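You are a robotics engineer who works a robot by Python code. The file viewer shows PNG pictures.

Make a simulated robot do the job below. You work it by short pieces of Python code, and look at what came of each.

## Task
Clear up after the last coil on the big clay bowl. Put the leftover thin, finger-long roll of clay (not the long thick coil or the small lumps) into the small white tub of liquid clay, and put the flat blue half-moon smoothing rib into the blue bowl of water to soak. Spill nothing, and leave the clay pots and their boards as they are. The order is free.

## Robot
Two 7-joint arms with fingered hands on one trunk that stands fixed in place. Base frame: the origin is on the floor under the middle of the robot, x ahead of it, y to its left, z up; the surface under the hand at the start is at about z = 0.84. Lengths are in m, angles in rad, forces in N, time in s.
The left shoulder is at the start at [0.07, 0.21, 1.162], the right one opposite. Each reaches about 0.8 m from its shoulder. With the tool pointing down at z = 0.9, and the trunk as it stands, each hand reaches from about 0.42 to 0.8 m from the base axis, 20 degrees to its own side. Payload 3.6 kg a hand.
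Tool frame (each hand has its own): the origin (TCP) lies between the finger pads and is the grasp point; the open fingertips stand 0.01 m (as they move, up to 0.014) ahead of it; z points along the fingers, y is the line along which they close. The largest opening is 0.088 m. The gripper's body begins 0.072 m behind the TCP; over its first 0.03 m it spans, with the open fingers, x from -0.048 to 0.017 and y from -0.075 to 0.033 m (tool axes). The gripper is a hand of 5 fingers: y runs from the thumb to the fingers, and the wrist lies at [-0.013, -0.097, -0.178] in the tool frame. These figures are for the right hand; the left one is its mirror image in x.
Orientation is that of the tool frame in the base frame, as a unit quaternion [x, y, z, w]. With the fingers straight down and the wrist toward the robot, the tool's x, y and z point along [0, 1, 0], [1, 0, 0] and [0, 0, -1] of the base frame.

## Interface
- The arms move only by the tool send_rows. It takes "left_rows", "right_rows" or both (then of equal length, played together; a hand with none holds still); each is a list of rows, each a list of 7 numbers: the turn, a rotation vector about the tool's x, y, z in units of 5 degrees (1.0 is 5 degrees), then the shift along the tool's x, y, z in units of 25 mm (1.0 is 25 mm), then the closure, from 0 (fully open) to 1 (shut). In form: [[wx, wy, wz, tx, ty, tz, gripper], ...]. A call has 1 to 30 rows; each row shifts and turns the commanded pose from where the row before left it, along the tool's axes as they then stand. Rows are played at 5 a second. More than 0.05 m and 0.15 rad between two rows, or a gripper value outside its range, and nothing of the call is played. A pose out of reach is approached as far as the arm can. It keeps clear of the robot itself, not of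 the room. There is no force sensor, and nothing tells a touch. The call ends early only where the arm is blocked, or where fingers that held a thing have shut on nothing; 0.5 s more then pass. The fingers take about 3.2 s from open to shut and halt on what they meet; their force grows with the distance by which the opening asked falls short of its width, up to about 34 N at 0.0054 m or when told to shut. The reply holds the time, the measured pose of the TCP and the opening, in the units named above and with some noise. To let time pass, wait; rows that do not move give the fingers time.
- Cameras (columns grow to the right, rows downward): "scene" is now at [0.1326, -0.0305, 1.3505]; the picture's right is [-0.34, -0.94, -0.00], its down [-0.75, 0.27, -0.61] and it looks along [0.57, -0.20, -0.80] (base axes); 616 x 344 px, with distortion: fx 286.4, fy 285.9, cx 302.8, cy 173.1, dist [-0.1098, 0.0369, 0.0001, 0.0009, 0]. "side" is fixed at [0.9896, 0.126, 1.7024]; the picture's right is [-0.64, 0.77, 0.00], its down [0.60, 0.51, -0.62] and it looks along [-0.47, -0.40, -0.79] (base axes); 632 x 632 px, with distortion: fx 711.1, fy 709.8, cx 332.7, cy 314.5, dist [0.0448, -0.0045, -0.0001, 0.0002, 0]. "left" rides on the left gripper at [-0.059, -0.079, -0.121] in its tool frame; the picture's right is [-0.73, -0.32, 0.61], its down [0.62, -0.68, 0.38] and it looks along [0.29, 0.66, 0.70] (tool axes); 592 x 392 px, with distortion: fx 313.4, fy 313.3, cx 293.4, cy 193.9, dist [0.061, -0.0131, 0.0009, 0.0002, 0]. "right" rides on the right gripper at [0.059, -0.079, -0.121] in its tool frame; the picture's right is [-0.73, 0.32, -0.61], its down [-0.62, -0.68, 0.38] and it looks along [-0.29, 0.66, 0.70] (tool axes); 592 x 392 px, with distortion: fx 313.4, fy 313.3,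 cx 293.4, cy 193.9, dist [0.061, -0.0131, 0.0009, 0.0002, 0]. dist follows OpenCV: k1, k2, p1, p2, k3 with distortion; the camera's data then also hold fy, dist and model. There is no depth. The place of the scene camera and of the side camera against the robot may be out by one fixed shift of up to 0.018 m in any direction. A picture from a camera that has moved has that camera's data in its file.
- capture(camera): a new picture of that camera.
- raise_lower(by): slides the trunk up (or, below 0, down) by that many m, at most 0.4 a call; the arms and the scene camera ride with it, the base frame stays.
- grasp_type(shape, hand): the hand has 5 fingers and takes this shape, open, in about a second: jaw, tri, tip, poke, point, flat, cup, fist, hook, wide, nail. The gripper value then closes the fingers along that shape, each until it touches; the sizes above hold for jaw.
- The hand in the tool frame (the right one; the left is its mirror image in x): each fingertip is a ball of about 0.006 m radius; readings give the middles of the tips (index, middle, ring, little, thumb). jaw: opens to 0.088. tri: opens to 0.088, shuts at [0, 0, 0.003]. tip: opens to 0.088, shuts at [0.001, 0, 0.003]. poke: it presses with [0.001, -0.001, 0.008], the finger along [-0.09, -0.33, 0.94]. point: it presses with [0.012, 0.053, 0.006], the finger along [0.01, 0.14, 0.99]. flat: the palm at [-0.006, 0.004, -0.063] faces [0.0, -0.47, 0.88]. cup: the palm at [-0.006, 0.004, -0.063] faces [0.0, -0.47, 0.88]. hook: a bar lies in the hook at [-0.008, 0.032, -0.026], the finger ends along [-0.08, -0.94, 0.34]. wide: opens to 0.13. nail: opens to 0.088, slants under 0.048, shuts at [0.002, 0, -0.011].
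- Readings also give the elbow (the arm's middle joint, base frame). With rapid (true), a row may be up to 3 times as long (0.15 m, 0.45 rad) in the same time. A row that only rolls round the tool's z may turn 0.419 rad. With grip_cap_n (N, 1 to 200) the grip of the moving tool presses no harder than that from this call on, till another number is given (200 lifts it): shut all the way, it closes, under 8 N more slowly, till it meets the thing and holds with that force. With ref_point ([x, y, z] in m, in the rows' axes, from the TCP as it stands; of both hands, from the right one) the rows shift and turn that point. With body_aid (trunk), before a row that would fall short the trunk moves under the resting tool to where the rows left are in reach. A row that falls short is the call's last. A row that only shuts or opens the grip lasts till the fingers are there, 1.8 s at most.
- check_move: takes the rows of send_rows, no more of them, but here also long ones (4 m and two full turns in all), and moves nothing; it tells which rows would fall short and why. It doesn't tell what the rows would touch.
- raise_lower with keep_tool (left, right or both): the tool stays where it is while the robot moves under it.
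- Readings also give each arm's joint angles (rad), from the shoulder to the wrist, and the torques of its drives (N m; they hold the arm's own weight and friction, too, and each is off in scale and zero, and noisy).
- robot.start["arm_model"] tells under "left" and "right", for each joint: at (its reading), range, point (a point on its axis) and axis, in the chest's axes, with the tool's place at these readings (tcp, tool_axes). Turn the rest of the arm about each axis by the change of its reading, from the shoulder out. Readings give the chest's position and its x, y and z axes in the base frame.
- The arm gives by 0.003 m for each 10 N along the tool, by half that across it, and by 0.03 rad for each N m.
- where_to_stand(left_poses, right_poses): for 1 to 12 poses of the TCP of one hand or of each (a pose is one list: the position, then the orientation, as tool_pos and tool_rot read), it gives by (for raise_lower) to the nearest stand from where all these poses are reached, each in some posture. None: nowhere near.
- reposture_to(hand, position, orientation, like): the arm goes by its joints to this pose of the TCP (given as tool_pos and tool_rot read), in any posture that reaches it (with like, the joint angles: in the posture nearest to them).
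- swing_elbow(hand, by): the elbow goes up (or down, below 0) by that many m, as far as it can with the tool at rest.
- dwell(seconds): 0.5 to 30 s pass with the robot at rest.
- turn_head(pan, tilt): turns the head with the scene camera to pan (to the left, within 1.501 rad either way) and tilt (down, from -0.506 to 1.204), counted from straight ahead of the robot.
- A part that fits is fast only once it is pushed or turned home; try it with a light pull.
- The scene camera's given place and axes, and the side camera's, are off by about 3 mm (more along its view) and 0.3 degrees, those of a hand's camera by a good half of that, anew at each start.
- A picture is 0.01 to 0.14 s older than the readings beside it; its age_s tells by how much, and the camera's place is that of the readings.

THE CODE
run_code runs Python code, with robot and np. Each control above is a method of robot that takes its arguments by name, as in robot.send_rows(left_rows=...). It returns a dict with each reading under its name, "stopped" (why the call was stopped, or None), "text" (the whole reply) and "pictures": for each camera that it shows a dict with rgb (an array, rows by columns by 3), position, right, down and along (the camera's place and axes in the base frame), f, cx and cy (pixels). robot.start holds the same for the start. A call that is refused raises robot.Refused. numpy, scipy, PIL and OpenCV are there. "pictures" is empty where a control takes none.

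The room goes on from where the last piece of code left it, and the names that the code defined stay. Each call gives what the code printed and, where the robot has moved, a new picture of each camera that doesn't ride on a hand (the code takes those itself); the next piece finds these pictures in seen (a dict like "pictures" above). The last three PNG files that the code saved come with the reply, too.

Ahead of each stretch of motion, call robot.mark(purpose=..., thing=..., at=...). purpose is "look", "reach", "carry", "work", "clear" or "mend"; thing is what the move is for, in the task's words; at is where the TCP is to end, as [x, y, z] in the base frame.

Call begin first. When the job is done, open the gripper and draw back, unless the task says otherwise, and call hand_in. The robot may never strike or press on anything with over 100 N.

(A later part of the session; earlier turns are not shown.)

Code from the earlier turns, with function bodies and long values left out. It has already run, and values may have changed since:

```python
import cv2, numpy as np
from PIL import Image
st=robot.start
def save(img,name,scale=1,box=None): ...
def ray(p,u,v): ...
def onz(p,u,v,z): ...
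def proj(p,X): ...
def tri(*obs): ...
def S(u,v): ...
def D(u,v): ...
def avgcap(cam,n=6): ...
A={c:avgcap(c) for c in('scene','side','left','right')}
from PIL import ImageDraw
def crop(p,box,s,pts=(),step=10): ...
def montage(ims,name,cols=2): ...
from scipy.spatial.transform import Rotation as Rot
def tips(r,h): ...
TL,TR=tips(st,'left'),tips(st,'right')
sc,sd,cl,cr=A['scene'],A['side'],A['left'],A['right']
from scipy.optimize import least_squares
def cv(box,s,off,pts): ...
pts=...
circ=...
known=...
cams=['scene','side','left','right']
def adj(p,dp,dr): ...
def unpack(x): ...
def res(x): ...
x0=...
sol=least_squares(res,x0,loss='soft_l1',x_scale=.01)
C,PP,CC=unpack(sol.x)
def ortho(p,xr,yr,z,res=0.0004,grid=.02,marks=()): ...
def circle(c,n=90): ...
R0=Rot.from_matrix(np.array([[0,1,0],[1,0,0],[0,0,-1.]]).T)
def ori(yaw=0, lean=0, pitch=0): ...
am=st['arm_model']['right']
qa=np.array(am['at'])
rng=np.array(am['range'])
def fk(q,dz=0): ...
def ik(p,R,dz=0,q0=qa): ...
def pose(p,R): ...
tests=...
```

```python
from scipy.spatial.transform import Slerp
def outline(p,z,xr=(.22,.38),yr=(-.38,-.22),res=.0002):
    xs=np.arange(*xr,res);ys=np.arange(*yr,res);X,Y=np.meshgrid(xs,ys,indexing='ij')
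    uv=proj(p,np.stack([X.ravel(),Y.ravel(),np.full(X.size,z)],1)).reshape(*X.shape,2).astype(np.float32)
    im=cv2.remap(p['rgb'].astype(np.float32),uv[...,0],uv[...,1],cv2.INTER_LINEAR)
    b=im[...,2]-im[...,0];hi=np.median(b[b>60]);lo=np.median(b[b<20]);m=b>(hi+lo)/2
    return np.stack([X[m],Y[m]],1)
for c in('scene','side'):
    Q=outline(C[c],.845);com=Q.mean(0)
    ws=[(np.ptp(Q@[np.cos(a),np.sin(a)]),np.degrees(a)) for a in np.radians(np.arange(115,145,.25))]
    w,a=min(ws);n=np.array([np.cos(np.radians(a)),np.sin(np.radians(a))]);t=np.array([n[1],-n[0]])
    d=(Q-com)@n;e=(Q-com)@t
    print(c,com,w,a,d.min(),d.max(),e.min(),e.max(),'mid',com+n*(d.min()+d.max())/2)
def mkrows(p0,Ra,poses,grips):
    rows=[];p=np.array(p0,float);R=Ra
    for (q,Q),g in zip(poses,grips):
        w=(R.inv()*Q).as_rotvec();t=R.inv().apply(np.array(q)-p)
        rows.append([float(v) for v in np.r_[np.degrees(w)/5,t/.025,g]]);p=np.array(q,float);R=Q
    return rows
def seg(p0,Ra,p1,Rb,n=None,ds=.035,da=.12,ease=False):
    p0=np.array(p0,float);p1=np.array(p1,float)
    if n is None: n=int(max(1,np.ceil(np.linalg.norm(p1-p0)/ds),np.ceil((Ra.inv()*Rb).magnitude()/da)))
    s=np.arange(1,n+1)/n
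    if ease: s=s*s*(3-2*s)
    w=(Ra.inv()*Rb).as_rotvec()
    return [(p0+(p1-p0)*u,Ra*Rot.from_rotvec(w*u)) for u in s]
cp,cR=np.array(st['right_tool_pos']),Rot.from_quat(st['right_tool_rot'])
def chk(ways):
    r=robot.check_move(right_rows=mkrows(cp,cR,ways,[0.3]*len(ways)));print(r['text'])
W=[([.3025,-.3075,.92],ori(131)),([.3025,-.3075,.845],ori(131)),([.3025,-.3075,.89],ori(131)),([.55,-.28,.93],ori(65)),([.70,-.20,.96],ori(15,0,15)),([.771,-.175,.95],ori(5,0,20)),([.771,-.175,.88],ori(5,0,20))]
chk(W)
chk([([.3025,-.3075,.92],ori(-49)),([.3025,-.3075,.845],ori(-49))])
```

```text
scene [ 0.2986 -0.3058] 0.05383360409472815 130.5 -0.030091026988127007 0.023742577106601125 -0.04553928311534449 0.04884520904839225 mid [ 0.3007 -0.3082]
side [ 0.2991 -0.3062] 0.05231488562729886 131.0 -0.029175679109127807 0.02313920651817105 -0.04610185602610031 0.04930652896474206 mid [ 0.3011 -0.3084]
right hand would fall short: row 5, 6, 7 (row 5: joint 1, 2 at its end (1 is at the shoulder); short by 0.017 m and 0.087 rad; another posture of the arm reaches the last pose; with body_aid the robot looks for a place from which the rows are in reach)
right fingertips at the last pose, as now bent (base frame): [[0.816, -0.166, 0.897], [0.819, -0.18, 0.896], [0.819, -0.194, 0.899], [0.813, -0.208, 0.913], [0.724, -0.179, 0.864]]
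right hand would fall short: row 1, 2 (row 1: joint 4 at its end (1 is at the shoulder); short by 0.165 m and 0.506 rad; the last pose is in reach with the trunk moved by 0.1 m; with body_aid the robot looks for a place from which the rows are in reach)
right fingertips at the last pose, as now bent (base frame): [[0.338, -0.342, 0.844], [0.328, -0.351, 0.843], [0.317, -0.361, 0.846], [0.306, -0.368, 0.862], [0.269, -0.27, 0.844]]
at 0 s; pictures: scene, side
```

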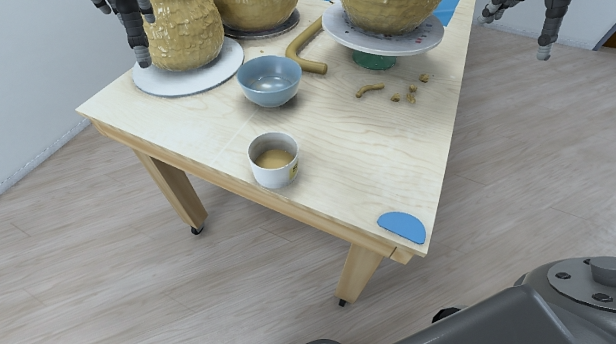

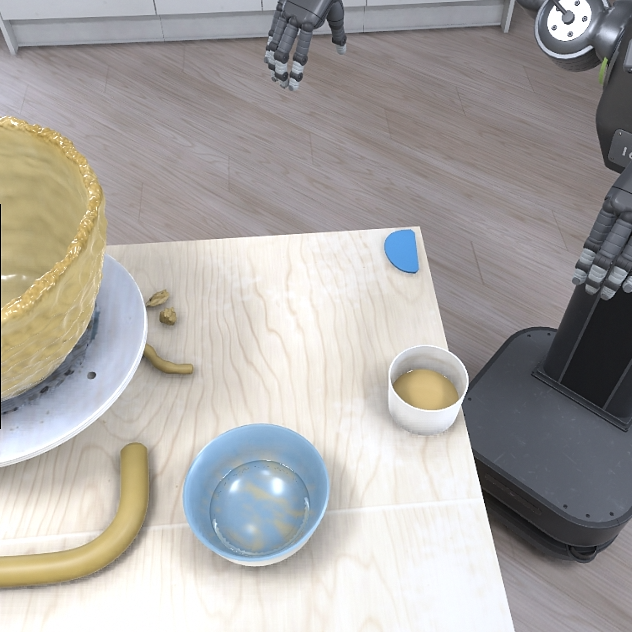

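```python
def family(p,R,dz=0,N=60):
    out=[];rs=np.random.RandomState(0)
    for i in range(N):
        q0=rs.uniform(rng[:,0],rng[:,1]);q,e=ik(np.array(p),R,dz,q0)
        if e<.02: out.append(q)
    out.sort(key=lambda q:(q[1]>1.5708,fk(q,dz)[2][3][2]));last=None
    for q in out:
        if last is None or np.abs(q-last).max()>.15: print('  ',q.round(2),fk(q,dz)[2][3],'margin',np.minimum(q-rng[:,0],rng[:,1]-q).min().round(2));last=q
for z,dz in((.845,0),(.90,0),(.845,.06)):
    print(z,dz);family([.301,-.308,z],ori(131),dz)
print('bowl');family([.771,-.175,.885],ori(10,0,15),0,30)
# water and slip levels
for n,cam,uv,box,s,off in(('bowl','side',[(1001,950),(1040,852),(1155,800),(1260,835),(1299,930),(1250,1042),(1130,1086),(1030,1035)],(110,410),3,(700,650)),('tub','side',[(112,945),(190,887),(290,863),(400,897),(470,965),(502,1040)],(375,335),6,(0,660))):
    uv=cv(box,s,off,uv)
    s_=least_squares(lambda x:[np.hypot(*(onz(C[cam],*u,x[0])[:2]-CC[n][:2]))-x[1] for u in uv],[.87,.05]);print(n,s_.x,s_.fun)
```

```text
0.845 0
   [ 0.79  1.41 -1.18  2.    1.95 -1.39 -1.83] [ 0.1323 -0.5088  1.116 ] margin 0.02
   [ 0.79  1.41 -1.19  2.   -1.19  1.39  1.31] [ 0.1323 -0.5088  1.1162] margin 0.02
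   [ 0.98  1.42 -1.39  2.   -1.17  1.36  1.3 ] [ 0.1358 -0.5092  1.1242] margin 0.05
   [ 1.12  1.42 -1.55  2.   -1.16  1.34  1.29] [ 0.1383 -0.5093  1.1299] margin 0.07
   [ 1.37  1.41 -1.82  2.   -1.13  1.31  1.27] [ 0.143  -0.5091  1.1398] margin 0.11
   [ 1.78 -0.29  2.28  2.   -1.95 -1.39  2.52] [ 0.3682 -0.145   1.2063] margin 0.02
   [ 1.78 -0.29  2.28  2.    1.19  1.39 -0.62] [ 0.3681 -0.1451  1.2064] margin 0.02
   [ 2.   -0.04  2.55  2.    0.94  1.1  -0.44] [ 0.3597 -0.2136  1.2679] margin 0.02
   [-1.    1.89  0.41  2.    2.21 -1.1  -2.01] [ 0.1754 -0.498   1.1974] margin 0.15
   [-0.86  2.11  0.12  2.   -0.69  0.92  0.94] [ 0.211  -0.4719  1.2448] margin 0.29
   [-0.85  2.27 -0.    2.   -0.47  0.83  0.76] [ 0.2376 -0.4451  1.2714] margin 0.29
   [-0.87  2.51 -0.15  2.   -0.09  0.76  0.42] [ 0.2762 -0.3954  1.2977] margin 0.06
0.9 0
   [ 1.88  1.45 -2.19  2.07  2.1  -1.39 -1.82] [ 0.1318 -0.5124  1.1641] margin 0.02
   [ 1.89  1.45 -2.2   2.07 -1.04  1.39  1.32] [ 0.1318 -0.5124  1.1643] margin 0.02
   [ 1.97 -0.28  2.29  2.07 -2.1  -1.39  2.58] [ 0.3547 -0.1465  1.2621] margin 0.02
   [ 1.97 -0.28  2.29  2.07  1.04  1.39 -0.57] [ 0.3546 -0.1465  1.2623] margin 0.02
   [ 2.2  -0.03  2.55  2.07  0.77  1.11 -0.34] [ 0.3329 -0.2188  1.3232] margin 0.02
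   [-0.95  1.73  0.61  2.07  2.14 -1.34 -1.85] [ 0.1372 -0.5108  1.1803] margin 0.07
   [-0.8   1.78  0.42  2.07 -0.96  1.29  1.26] [ 0.1429 -0.5081  1.1958] margin 0.12
   [-0.74  1.81  0.34  2.07  2.21 -1.26 -1.91] [ 0.1468 -0.5059  1.2053] margin 0.15
   [-0.6   2.07  0.04  2.07 -0.69  1.06  1.03] [ 0.1787 -0.4788  1.2682] margin 0.35
   [-0.61  2.25 -0.07  2.07 -0.49  0.95  0.84] [ 0.204  -0.4495  1.3033] margin 0.31
   [-0.66  2.5  -0.2   2.07 -0.15  0.87  0.53] [ 0.241  -0.3979  1.3373] margin 0.06
0.845 0.06
   [ 0.41  1.28 -0.88  1.89  1.8  -1.39 -1.88] [ 0.1312 -0.4975  1.128 ] margin 0.02
   [ 0.41  1.28 -0.89  1.89 -1.34  1.39  1.26] [ 0.1312 -0.4976  1.1282] margin 0.02
   [ 0.84  1.33 -1.4   1.89 -1.24  1.27  1.22] [ 0.149  -0.5016  1.1586] margin 0.15
   [ 1.16  1.33 -1.76  1.89  1.96 -1.19 -1.95] [ 0.1607 -0.5015  1.1762] margin 0.22
   [ 1.17  1.33 -1.78  1.89 -1.18  1.19  1.19] [ 0.1612 -0.5015  1.1771] margin 0.22
   [ 1.59 -0.28  2.28  1.89 -1.8  -1.39  2.51] [ 0.3715 -0.1469  1.2086] margin 0.02
   [ 1.59 -0.28  2.28  1.89  1.34  1.39 -0.63] [ 0.3715 -0.1469  1.2088] margin 0.02
   [ 1.79 -0.06  2.55  1.89  1.09  1.1  -0.51] [ 0.3754 -0.2091  1.2654] margin 0.02
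   [-1.13  2.2   0.19  1.89 -0.59  0.78  0.8 ] [ 0.2502 -0.455   1.275 ] margin 0.02
   [-1.13  2.2   0.18  1.89  2.55 -0.78 -2.35] [ 0.2504 -0.4549  1.2751] margin 0.02
   [-1.11  2.55 -0.1   1.89  0.05  0.68  0.27] [ 0.3093 -0.385   1.308 ] margin 0.02
bowl
   [ 1.   -0.03  0.09  0.72  0.13 -0.83 -0.29] [ 0.3434 -0.2037  1.0195] margin 0.37
   [ 1.    0.09 -0.23  0.72  0.34 -0.8  -0.12] [ 0.3438 -0.2302  1.0215] margin 0.49
   [ 1.01 -0.1   0.29  0.72  0.   -0.83 -0.39] [ 0.3441 -0.1876  1.0227] margin 0.3
   [ 1.05 -0.19  0.56  0.72 -0.16 -0.82 -0.53] [ 0.3463 -0.168   1.0318] margin 0.21
   [ 1.1  -0.25  0.78  0.72  2.84  0.81  2.51] [ 0.3488 -0.1545  1.0426] margin 0.02
   [ 1.11  0.27 -0.83  0.72 -2.44  0.69 -2.98] [ 0.3492 -0.2703  1.0455] margin 0.02
   [ 1.12  0.27 -0.85  0.72  0.72 -0.68  0.17] [ 0.3495 -0.2713  1.0469] margin 0.67
   [ 1.16  0.3  -1.01  0.72 -2.33  0.65 -2.91] [ 0.3516 -0.2783  1.0563] margin 0.09
   [ 1.32 -0.35  1.5   0.72 -0.72 -0.68 -0.95] [ 0.3598 -0.1333  1.0902] margin 0.05
   [ 1.43 -0.34  1.83  0.72  2.24  0.61  2.06] [ 0.3651 -0.1353  1.1132] margin 0.06
   [ 1.53  0.3  -2.15  0.72 -1.59  0.29 -2.59] [ 0.3698 -0.2776  1.135 ] margin 0.41
   [ 1.63  0.2  -2.55  0.72  2.07 -0.16  0.39] [ 0.3749 -0.2568  1.1566] margin 0.02
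   [ 1.63  0.2  -2.55  0.72 -1.07  0.16 -2.75] [ 0.3749 -0.2568  1.1567] margin 0.02
   [ 1.63 -0.2   2.55  0.72  1.78  0.38  1.84] [ 0.3751 -0.1655  1.1567] margin 0.02
bowl [0.8672 0.0606] [-0.0002  0.0002 -0.0005  0.0008 -0.0006 -0.0002  0.0004  0.    ]
tub [0.8597 0.0466] [ 0.0014 -0.0002  0.0009 -0.0002 -0.0013 -0.0006]
at 0 s; pictures: none, as the robot has not moved
```

```python
def chk(ways,p=None,R=None):
    try:
        r=robot.check_move(right_rows=mkrows(cp if p is None else p,cR if R is None else R,ways,[0.3]*len(ways)));print(r['text'].split('\n')[0][:260]);return r
    except robot.Refused as e: print('refused',e)
RB=np.array([.301,-.3083,.845]);up=np.array([0,0,1.])
tail=[(RB+.03*up,ori(131)),(RB,ori(131)),(RB+.025*up,ori(131)),([.48,-.31,.89],ori(70)),([.66,-.24,.95],ori(25,0,8)),([.771,-.175,.945],ori(10,0,15)),([.771,-.175,.88],ori(10,0,15))]
for pre in ([([.42,-.40,.98],ori(50))],[([.40,-.36,.92],ori(90))],[([.38,-.40,1.0],ori(30)),([.36,-.36,.9],ori(90))],[([.45,-.40,1.0],ori(20,0,20)),([.38,-.36,.9],ori(90))],[]):
    r=chk(pre+tail)
print(r.keys())
print('roll first')
roll=[([.6,-.37,.9],ori(28,35)),([.694,-.412,.85],ori(28,35)),([.6,-.33,.9],ori(28,35)),([.514,-.10,1.0],ori(10,-15)),([.514,-.10,.9],ori(10,-15)),([.514,-.10,.98],ori(10,-15))]
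chk(roll);chk(roll+[([.42,-.28,.95],ori(70))]+tail)
```

```text
every row is in reach
every row is in reach
every row is in reach
every row is in reach
every row is in reach
dict_keys(['stopped', 'text', 'every row is in reach', 'right fingertips at the last pose, as now bent (base frame)', 'pictures'])
roll first
every row is in reach
every row is in reach
at 0 s; pictures: scene, side
```

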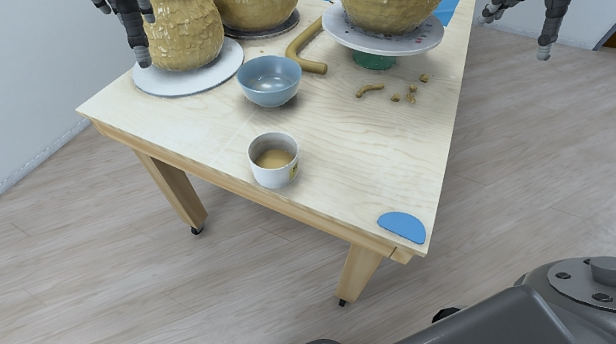

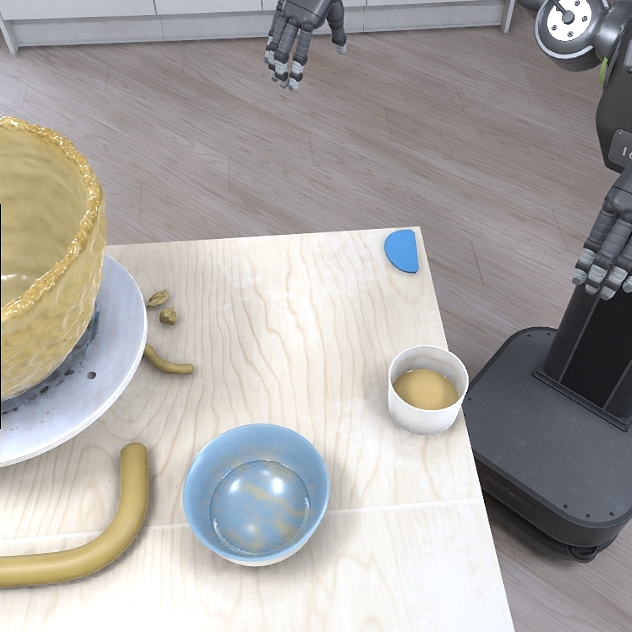

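```python
def show(r,h='right'):
    print('t',r.get('time_s'),'stopped',r['stopped'])
    for k in('tool_pos','tool_rot','width','fingertips','joint angles','joint torques','elbow'): print(' ',k,r.get(h+'_'+k))
    print('  chest',r.get('chest position'),' err',np.array(r[h+'_tool_pos'])-cp,np.degrees((Rot.from_quat(r[h+'_tool_rot'])*cR.inv()).as_rotvec()))
LOG=[]
def play(poses,grips,**kw):
    global cp,cR,last
    if np.isscalar(grips): grips=[grips]*len(poses)
    r=robot.send_rows(right_rows=mkrows(cp,cR,poses,grips),**kw)
    cp,cR=np.array(poses[-1][0],float),poses[-1][1];last=r;LOG.append(r);show(r)
    if r['stopped']: print(r['text'])
    return r
def trap(n,a=.2):
    t=(np.arange(n)+.5)/n;v=np.minimum(1,np.minimum(t,1-t)/a);return np.cumsum(v)/v.sum()
def bez(P,s):
    P=[np.array(p,float) for p in P]
    while len(P)>1: P=[a*(1-s)+b*s for a,b in zip(P,P[1:])]
    return P[0]
ss=trap(21)
path=[(bez([cp,[.39,-.385,.96],RB+.03*up],s),ori(131*s)) for s in ss]
r=chk(path+tail[1:])
if 'every row' in r['text']:
    robot.mark(purpose='reach',thing='blue smoothing rib',at=[float(v) for v in RB])
    r=robot.grasp_type(shape='nail',hand='right');show(r)
    r=play(path,list(.284*np.minimum(1,ss*1.5)))
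    h1=avgcap('right',4);save(h1['rgb'],'right.png',2)
```

```text
every row is in reach
t 0.9 stopped None
  tool_pos [0.3742, -0.4189, 1.1709]
  tool_rot [0.707, 0.707, -0.001, -0.002]
  width 0.088
  fingertips [[0.0004, 0.0493, 0.002], [-0.0077, -0.0027, -0.0352], [-0.0208, -0.0068, -0.0423], [-0.0302, -0.0071, -0.046], [-0.0001, -0.0502, 0.001]]
  joint angles [0.689, 2.152, -0.372, 2.072, 1.991, -1.054, 0.264]
  joint torques [2.01, 8.47, 5.26, -2.89, -0.1, 0.46, 0.01]
  elbow [-0.0107, -0.4739, 1.3021]
  chest [0.0022, -0.0016, 1.162]  err [-0.0004  0.0005  0.0002] [-0.081   0.081   0.0002]
t 6.5 stopped None
  tool_pos [0.3016, -0.3092, 0.8758]
  tool_rot [-0.35, 0.937, 0.0, 0.0]
  width 0.0626
  fingertips [[-0.0005, 0.037, -0.0023], [-0.0071, -0.0038, -0.0402], [-0.0202, -0.0066, -0.0454], [-0.0297, -0.0073, -0.0526], [0.0004, -0.0375, -0.003]]
  joint angles [1.143, 1.461, -1.478, 2.054, 2.021, -1.41, -1.812]
  joint torques [5.79, 4.57, 5.24, 1.13, 0.45, -0.1, 0.01]
  elbow [0.1266, -0.5128, 1.1352]
  chest [0.0023, -0.0024, 1.162]  err [ 0.0006 -0.0009  0.0008] [ 0.      0.     -0.0354]
at 6 s; pictures: scene, side, right.png
```

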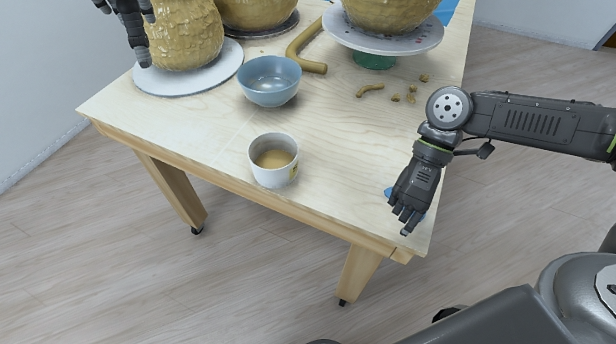

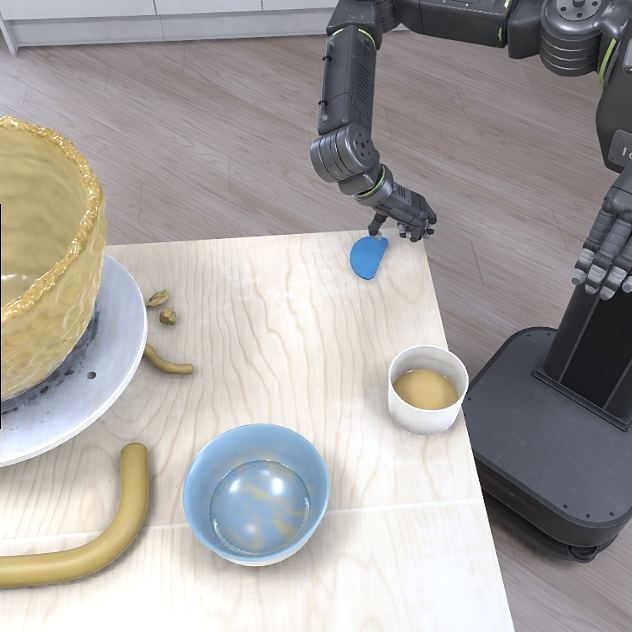

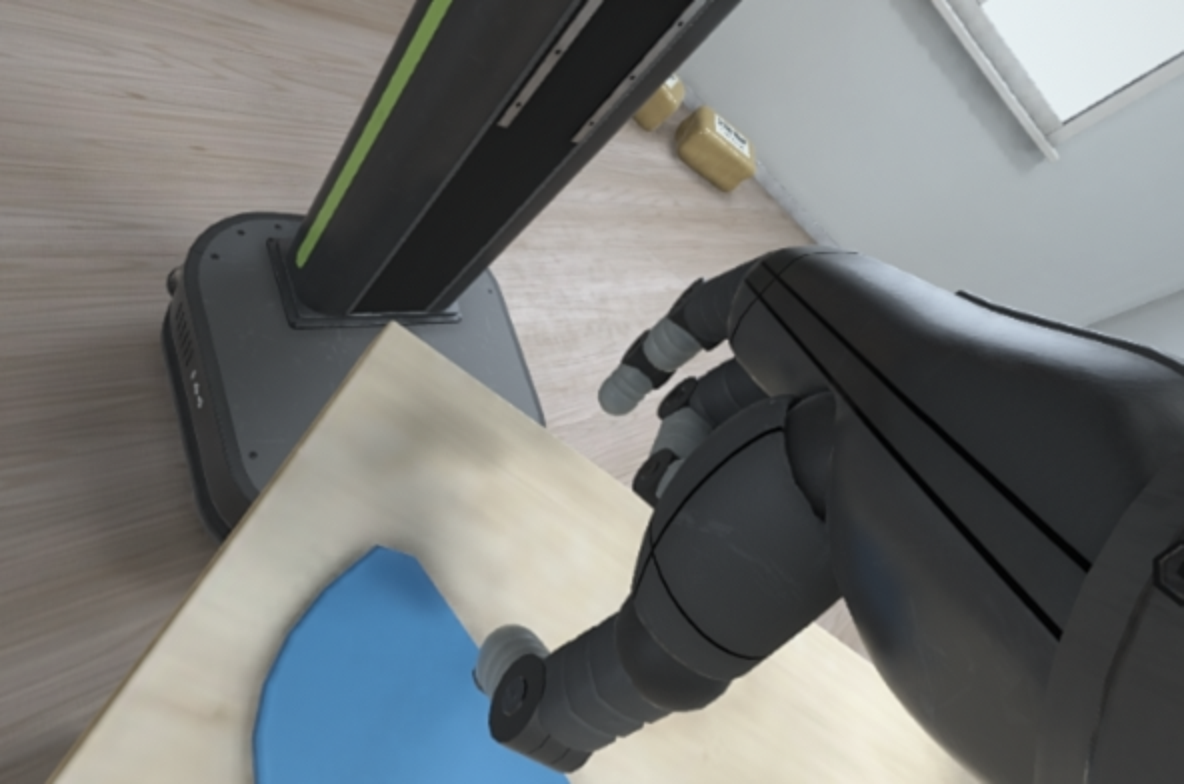

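```python
print(last['text'])
def fixcam(p,c):
    i=cams.index(c);x=sol.x
    return adj(p,x[3+6*i:6+6*i]+(x[:3] if i<2 else 0),x[6+6*i:9+6*i])
s1=fixcam(avgcap('scene'),'scene');d1=fixcam(avgcap('side'),'side')
df=np.abs(d1['rgb'].astype(int)-sd['rgb'].astype(int)).clip(0,63)*4
save(df,'diff.png',1.5)
montage([ortho(p,(.21,.41),(-.41,-.21),.845,.0003) for p in(d1,h1,s1)],'a.png')
crop(d1,(330,170,450,300),8).save('b.png')
for q,Q in path: print(q)
```

```text
time_s: 6.5
left_tool_pos: [0.4605, 0.0204, 1.2008]
left_tool_rot: [0.707, 0.708, 0.0, -0.001]
left_width: 0.0875
left_shape: jaw
left_fingertips: [[-0.0053, 0.0483, 0.0017], [0.0088, 0.0498, 0.0034], [0.0231, 0.0503, -0.0007], [0.0357, 0.0481, -0.0149], [0.0002, -0.0499, 0.0018]]
left_joint angles: [2.379, 0.431, -1.763, 1.859, 1.679, -1.412, 1.405]
left_joint torques: [10.07, 0.8, 4.94, -4.22, -0.57, 0.15, 0.03]
left_elbow: [0.2745, 0.3126, 1.3694]
right_tool_pos: [0.3016, -0.3092, 0.8758]
right_tool_rot: [-0.35, 0.937, 0.0, 0.0]
right_width: 0.0626
right_shape: nail
right_fingertips: [[-0.0005, 0.037, -0.0023], [-0.0071, -0.0038, -0.0402], [-0.0202, -0.0066, -0.0454], [-0.0297, -0.0073, -0.0526], [0.0004, -0.0375, -0.003]]
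right_joint angles: [1.143, 1.461, -1.478, 2.054, 2.021, -1.41, -1.812]
right_joint torques: [5.79, 4.57, 5.24, 1.13, 0.45, -0.1, 0.01]
right_elbow: [0.1266, -0.5128, 1.1352]
right joints allow a turn about the tool's z of: [1.396, 0.0]
trunk travel left (down, up): [-0.698, 0.242]
chest position: [0.0023, -0.0024, 1.162]
chest axes: [[1.0, 0.0, -0.0022], [0.0, 1.0, 0.0012], [0.0022, -0.0012, 1.0]]
head pan, tilt: [-0.344, 0.918]
[ 0.3748 -0.4189  1.1677]
[ 0.3754 -0.4174  1.1589]
[ 0.3761 -0.4148  1.1444]
[ 0.3767 -0.4111  1.1246]
[ 0.3768 -0.4062  1.1016]
[ 0.3761 -0.4011  1.0796]
[ 0.3747 -0.3957  1.0584]
[ 0.3725 -0.39    1.0382]
[ 0.3696 -0.384   1.0188]
[ 0.366  -0.3777  1.0003]
[ 0.3616 -0.3711  0.9827]
[ 0.3565 -0.3642  0.966 ]
[ 0.3506 -0.357   0.9502]
[ 0.344  -0.3495  0.9353]
[ 0.3367 -0.3417  0.9213]
[ 0.3286 -0.3335  0.9081]
[ 0.3198 -0.3251  0.8959]
[ 0.3119 -0.3179  0.8863]
[ 0.306  -0.3126  0.8799]
[ 0.3023 -0.3094  0.8762]
[ 0.301  -0.3083  0.875 ]
at 6 s; pictures: diff.png, a.png, b.png
```

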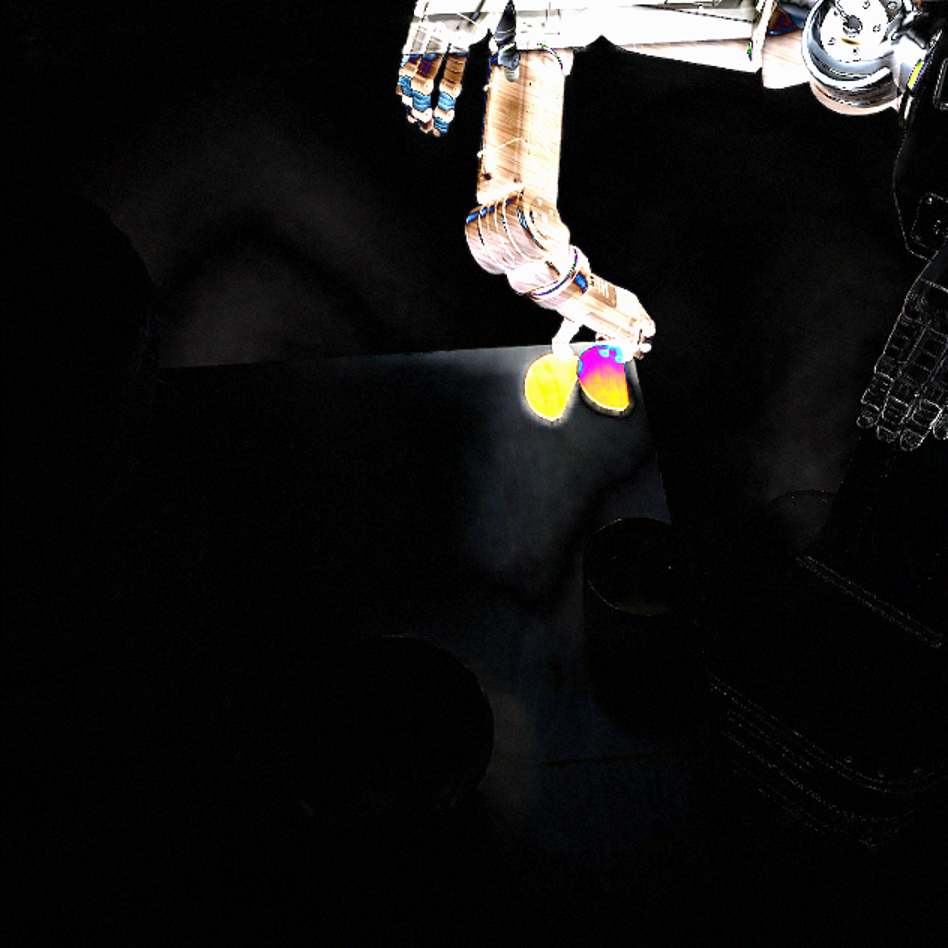

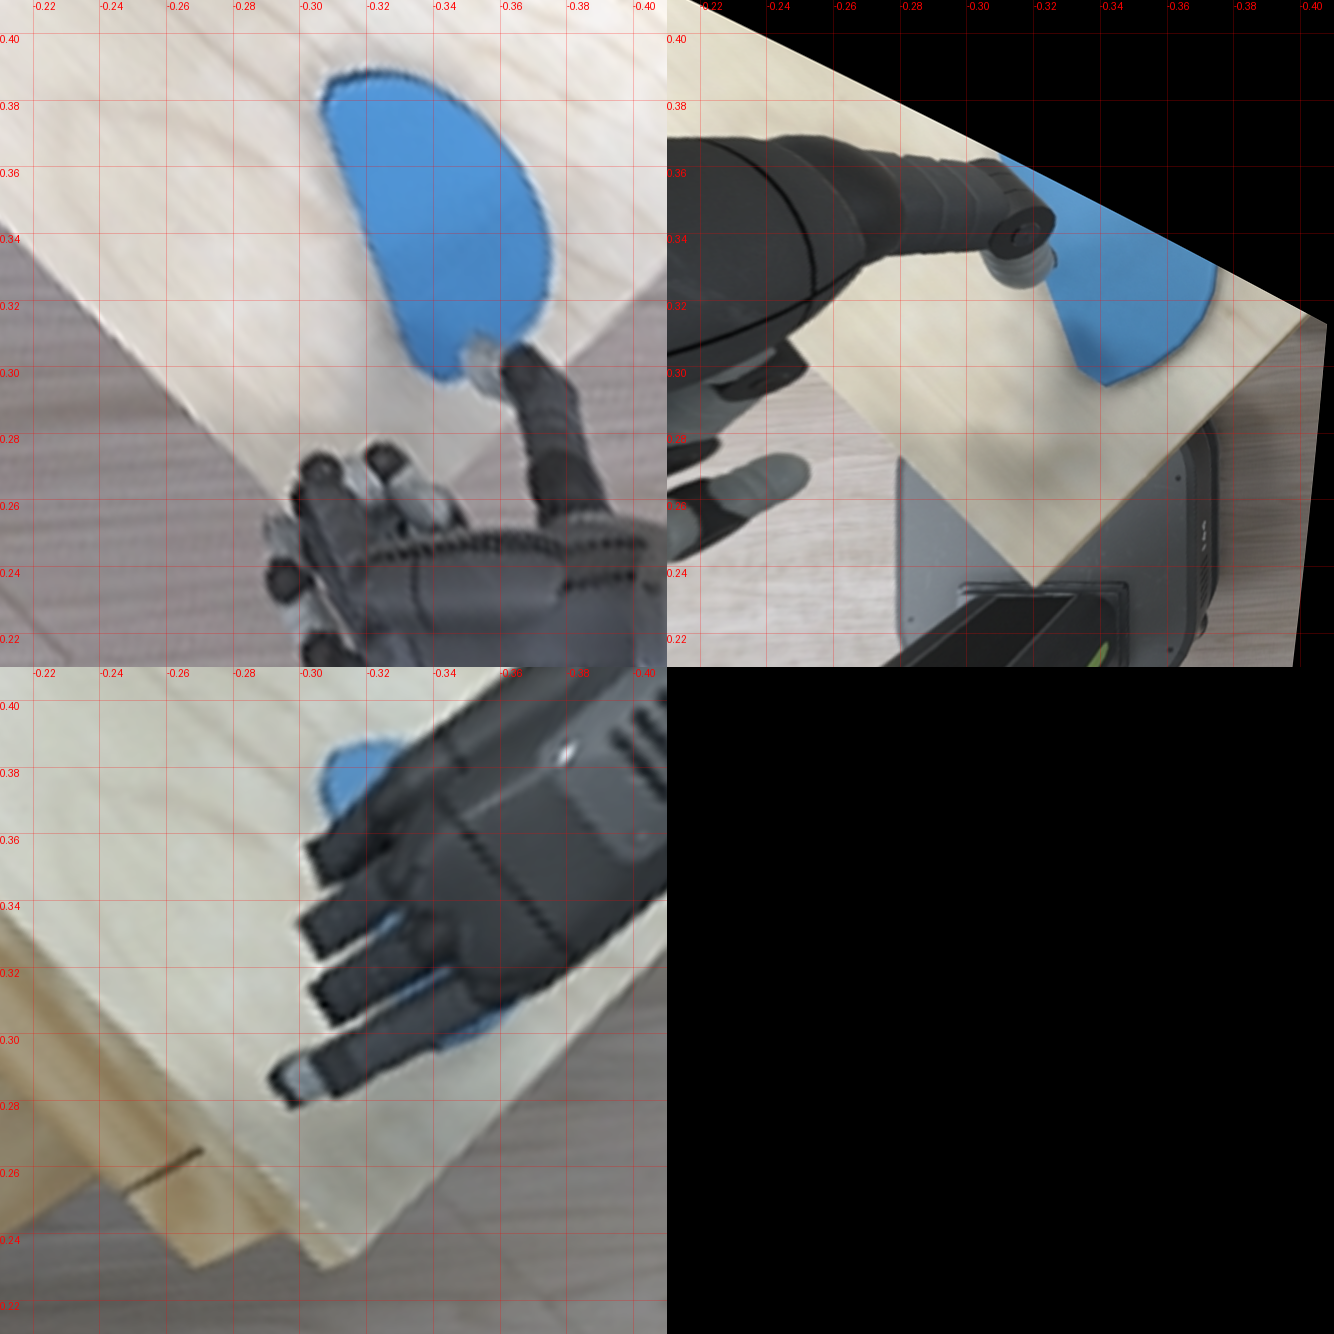

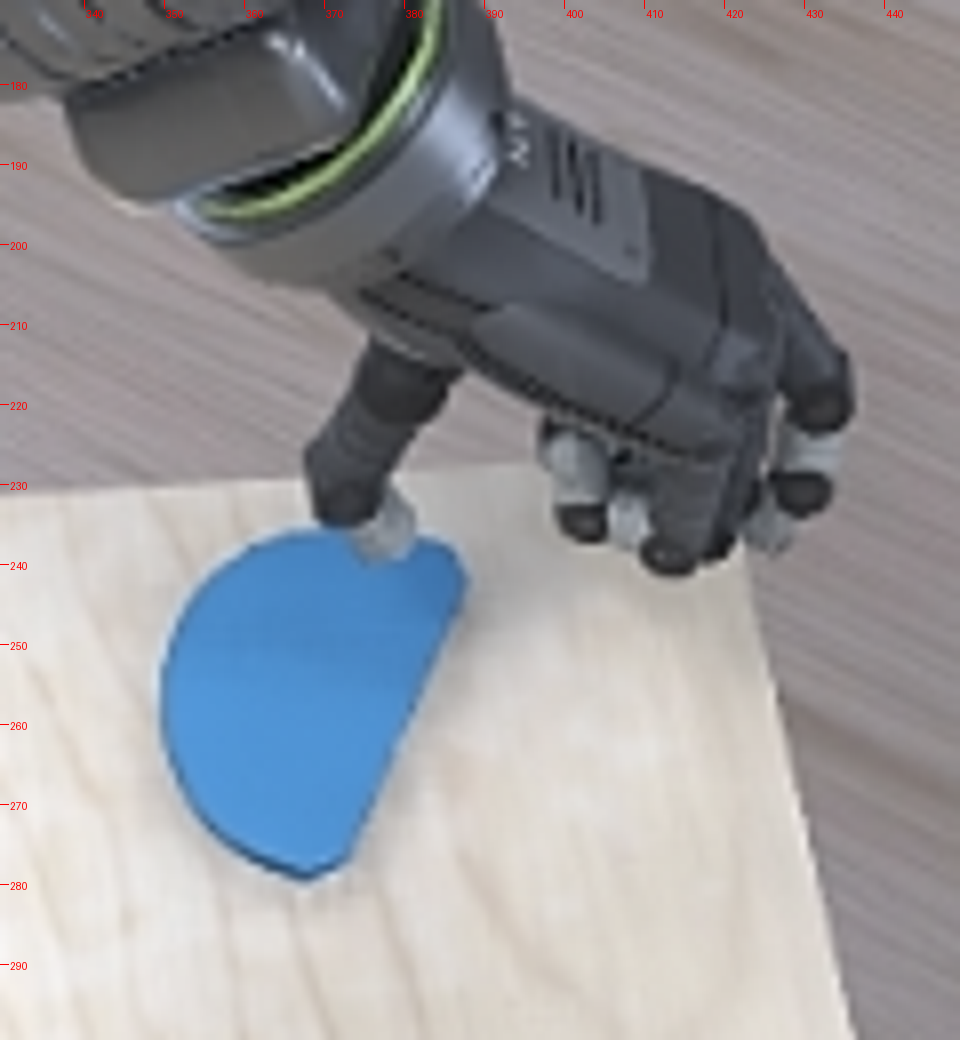

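```python
montage([crop(h1,(170,140,230,200),10),crop(h1,(165,250,225,310),10),crop(h1,(225,300,305,392),7,proj(h1,tips(last,'right'))),crop(h1,(285,140,365,220),7,proj(h1,tips(last,'right')))],'a.png')
Q0=outline(C['side'],.845)
Q1=outline(d1,.845,(.27,.41),(-.40,-.28))
from scipy.spatial import ConvexHull
from matplotlib.path import Path
```

```text
Traceback (most recent call last):
  File "code14", line 5, in <module>
    from matplotlib.path import Path
ModuleNotFoundError: No module named 'matplotlib'
at 6 s; pictures: a.png
```

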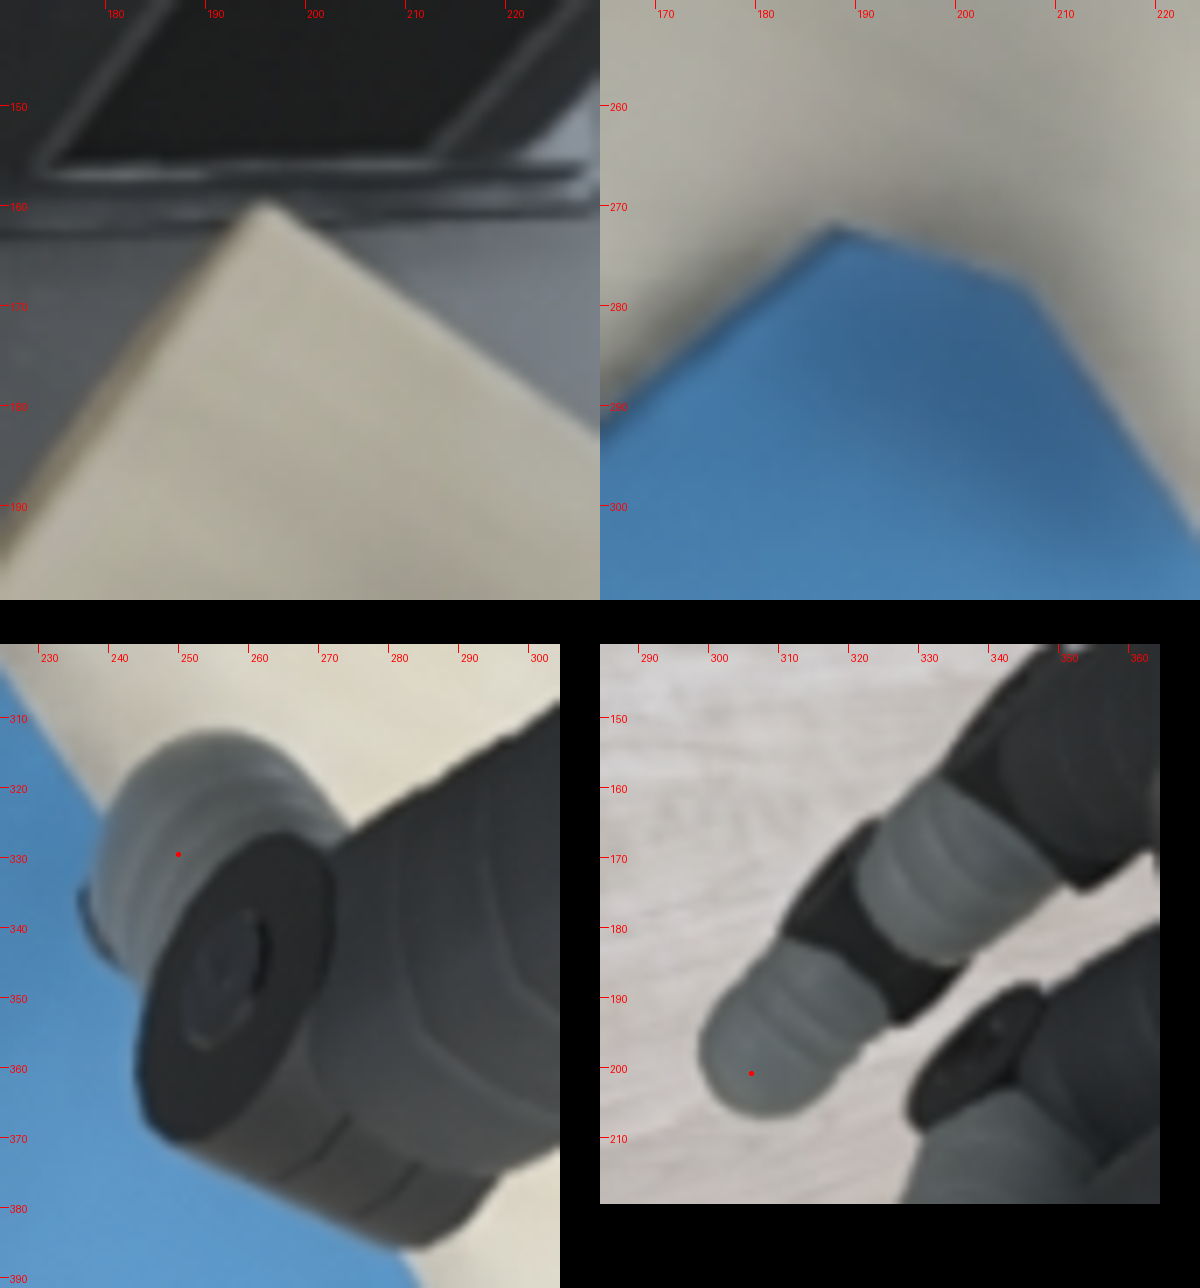

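```python
def contour(p,z,xr,yr,res=.0002):
    Q=outline(p,z,xr,yr,res);return Q[ConvexHull(Q).vertices]
def densify(H,step=.001):
    return np.vstack([np.linspace(a,b,max(2,int(np.linalg.norm(b-a)/step)+1),endpoint=False) for a,b in zip(H,np.roll(H,-1,0))])
H0=Q0[ConvexHull(Q0).vertices];com0=Q0.mean(0)
a0=np.radians(131);B0=np.array([[np.sin(a0),-np.cos(a0)],[np.cos(a0),np.sin(a0)]]) # rows: t,n
T=((H0-com0)@B0.T*1000).astype(np.float32)
def reg(Pts,x0):
    def f(x):
        a=np.radians(x[2]);B=np.array([[np.sin(a),-np.cos(a)],[np.cos(a),np.sin(a)]])
        L=(Pts*1000-x[:2])@B.T;hull=ConvexHull(T)
        return (L@hull.equations[:,:2].T+hull.equations[:,2]).max(1)
    s=least_squares(f,x0,loss='soft_l1',f_scale=.3);return s.x,np.abs(s.fun).mean()
x,e=reg(densify(Q1[ConvexHull(Q1).vertices]),[345,-342,111]);print(x,e)
a=np.radians(x[2]);n=np.array([np.cos(a),np.sin(a)]);t=np.array([n[1],-n[0]]);com1=x[:2]/1000;mid1=com1-.003*n;print('mid',mid1)
B1=np.array([t,n])
for nm,uv in(('ribA',cv((165,250),10,(600,0),[(840,226)])[0]),('ribB',cv((165,250),10,(600,0),[(1025,280)])[0])):
    print(nm,(PP[nm][:2]-com0)@B0.T@B1+com1,[onz(h1,*uv,z) for z in(.843,.845,.847)])
uv=cv((170,140),10,(0,0),[(265,199)])[0];print(PP['corner'],[onz(h1,*uv,z) for z in(.84,.842,.844)])
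Hw=np.c_[densify(T/1000,.003)@B1+com1,np.full(len(densify(T/1000,.003)),.8452)]
crop(h1,(100,240,320,392),5,proj(h1,Hw)).save('a.png')
q=np.array(last['right_joint angles'])
for p,R in seg(cp,cR,np.r_[mid1,.866],ori(x[2]),6)+seg(np.r_[mid1,.866],ori(x[2]),np.r_[mid1,.845],ori(x[2]),3):
    q,e=ik(p,R,0,q);print(p,q.round(2),round(e,3))
```

```text
[ 344.5857 -342.2034  110.8657] 0.21670542031590928
mid [ 0.3457 -0.345 ]
ribA [ 0.296  -0.3422] [array([ 0.2939, -0.3404,  0.843 ]), array([ 0.2941, -0.3413,  0.845 ]), array([ 0.2943, -0.3421,  0.847 ])]
ribB [ 0.3008 -0.334 ] [array([ 0.2992, -0.3321,  0.843 ]), array([ 0.2993, -0.333 ,  0.845 ]), array([ 0.2994, -0.334 ,  0.847 ])]
[ 0.2339 -0.3182  0.842 ] [array([ 0.2312, -0.3172,  0.84  ]), array([ 0.2321, -0.3184,  0.842 ]), array([ 0.2331, -0.3195,  0.844 ])]
[ 0.3084 -0.3144  0.8735] [ 1.14  1.46 -1.48  2.01  2.03 -1.39 -1.8 ] 0.0
[ 0.3159 -0.3205  0.872 ] [ 1.14  1.46 -1.48  1.98  2.05 -1.37 -1.79] 0.0
[ 0.3233 -0.3267  0.8705] [ 1.14  1.46 -1.48  1.94  2.06 -1.35 -1.78] 0.0
[ 0.3308 -0.3328  0.869 ] [ 1.13  1.46 -1.48  1.91  2.08 -1.34 -1.77] 0.0
[ 0.3382 -0.3389  0.8675] [ 1.13  1.46 -1.48  1.88  2.09 -1.32 -1.75] 0.0
[ 0.3457 -0.345   0.866 ] [ 1.13  1.46 -1.48  1.84  2.1  -1.3  -1.74] 0.0
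[ 0.3457 -0.345   0.859 ] [ 1.12  1.46 -1.48  1.84  2.1  -1.28 -1.75] 0.0
[ 0.3457 -0.345   0.852 ] [ 1.11  1.45 -1.49  1.83  2.1  -1.27 -1.76] 0.0
[ 0.3457 -0.345   0.845 ] [ 1.1   1.44 -1.5   1.81  2.09 -1.25 -1.77] 0.0
at 6 s; pictures: a.png
```

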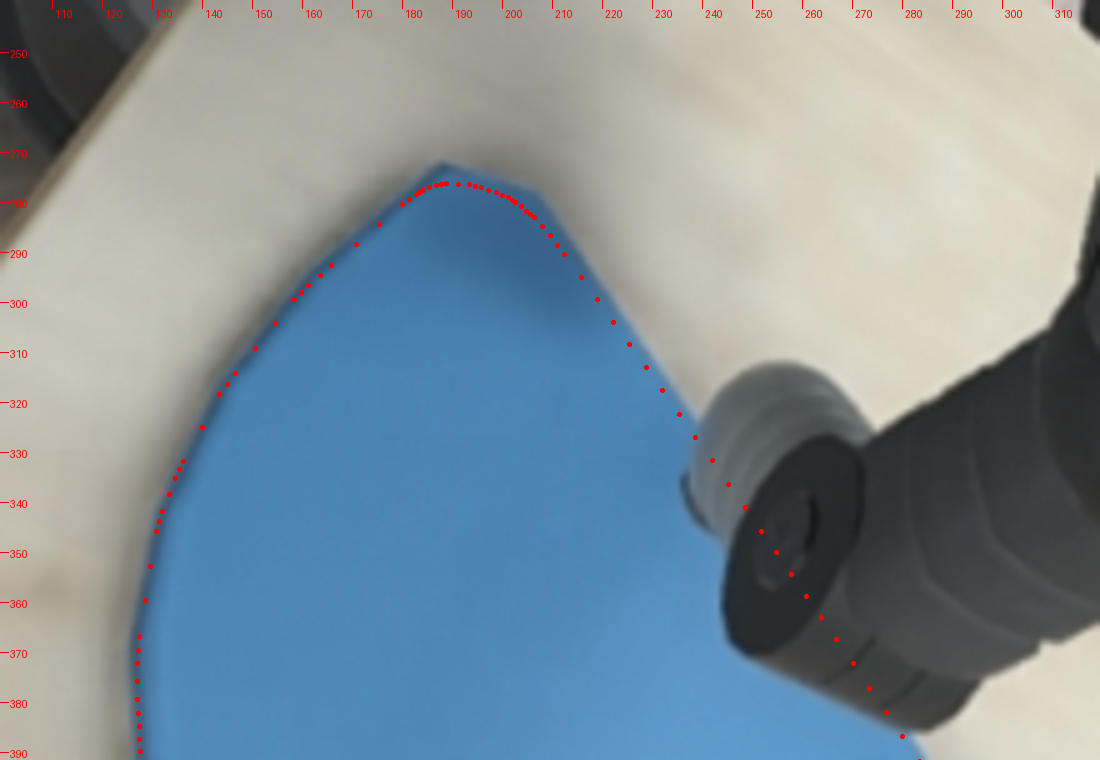

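```python
print(T[np.argsort(T[:,1])[:12]])
RB=np.array([.3451,-.3446,.845]);yawR=111
robot.mark(purpose='reach',thing='blue smoothing rib',at=[float(v) for v in RB])
ss=trap(10,.3)
path=[(bez([cp,RB+.03*up,RB+.011*up],s),ori(131+(yawR-131)*min(1,s*1.15))) for s in ss]
r=play(path,.284)
h2=avgcap('right',4);d2=fixcam(avgcap('side',4),'side')
tp=tips(r,'right');low=tp[[0,4]].copy();low[:,2]=.842
crop(h2,(150,150,450,392),4,proj(h2,np.vstack([Hw,low])),20).save('a.png')
crop(d2,(310,190,420,300),8,proj(d2,tp[[0,4]])).save('b.png')
```

```text
[[ -4.29   -29.1757]
 [ -7.9777 -29.15  ]
 [-11.2521 -28.9537]
 [  1.3531 -28.7811]
 [-12.6826 -28.7702]
 [  3.7415 -28.4723]
 [-15.2614 -28.3834]
 [  6.5433 -27.9928]
 [-17.2759 -27.9572]
 [-20.7407 -27.0654]
 [ 10.0209 -27.0408]
 [-22.1909 -26.5997]]
t 8.9 stopped None
  tool_pos [0.3442, -0.3449, 0.8567]
  tool_rot [-0.183, 0.983, 0.001, -0.001]
  width 0.0626
  fingertips [[-0.0005, 0.037, -0.0023], [-0.0071, -0.0038, -0.0402], [-0.0202, -0.0066, -0.0454], [-0.0297, -0.0073, -0.0526], [0.0004, -0.0375, -0.003]]
  joint angles [1.1, 1.463, -1.468, 1.85, 2.094, -1.278, -1.745]
  joint torques [6.09, 4.81, 5.03, 0.64, 0.35, -0.03, 0.0]
  elbow [0.1254, -0.511, 1.1356]
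  chest [0.0023, -0.0025, 1.162]  err [-0.0009 -0.0003  0.0007] [0.0918 0.1336 0.0915]
at 9 s; pictures: scene, side, a.png, b.png
```

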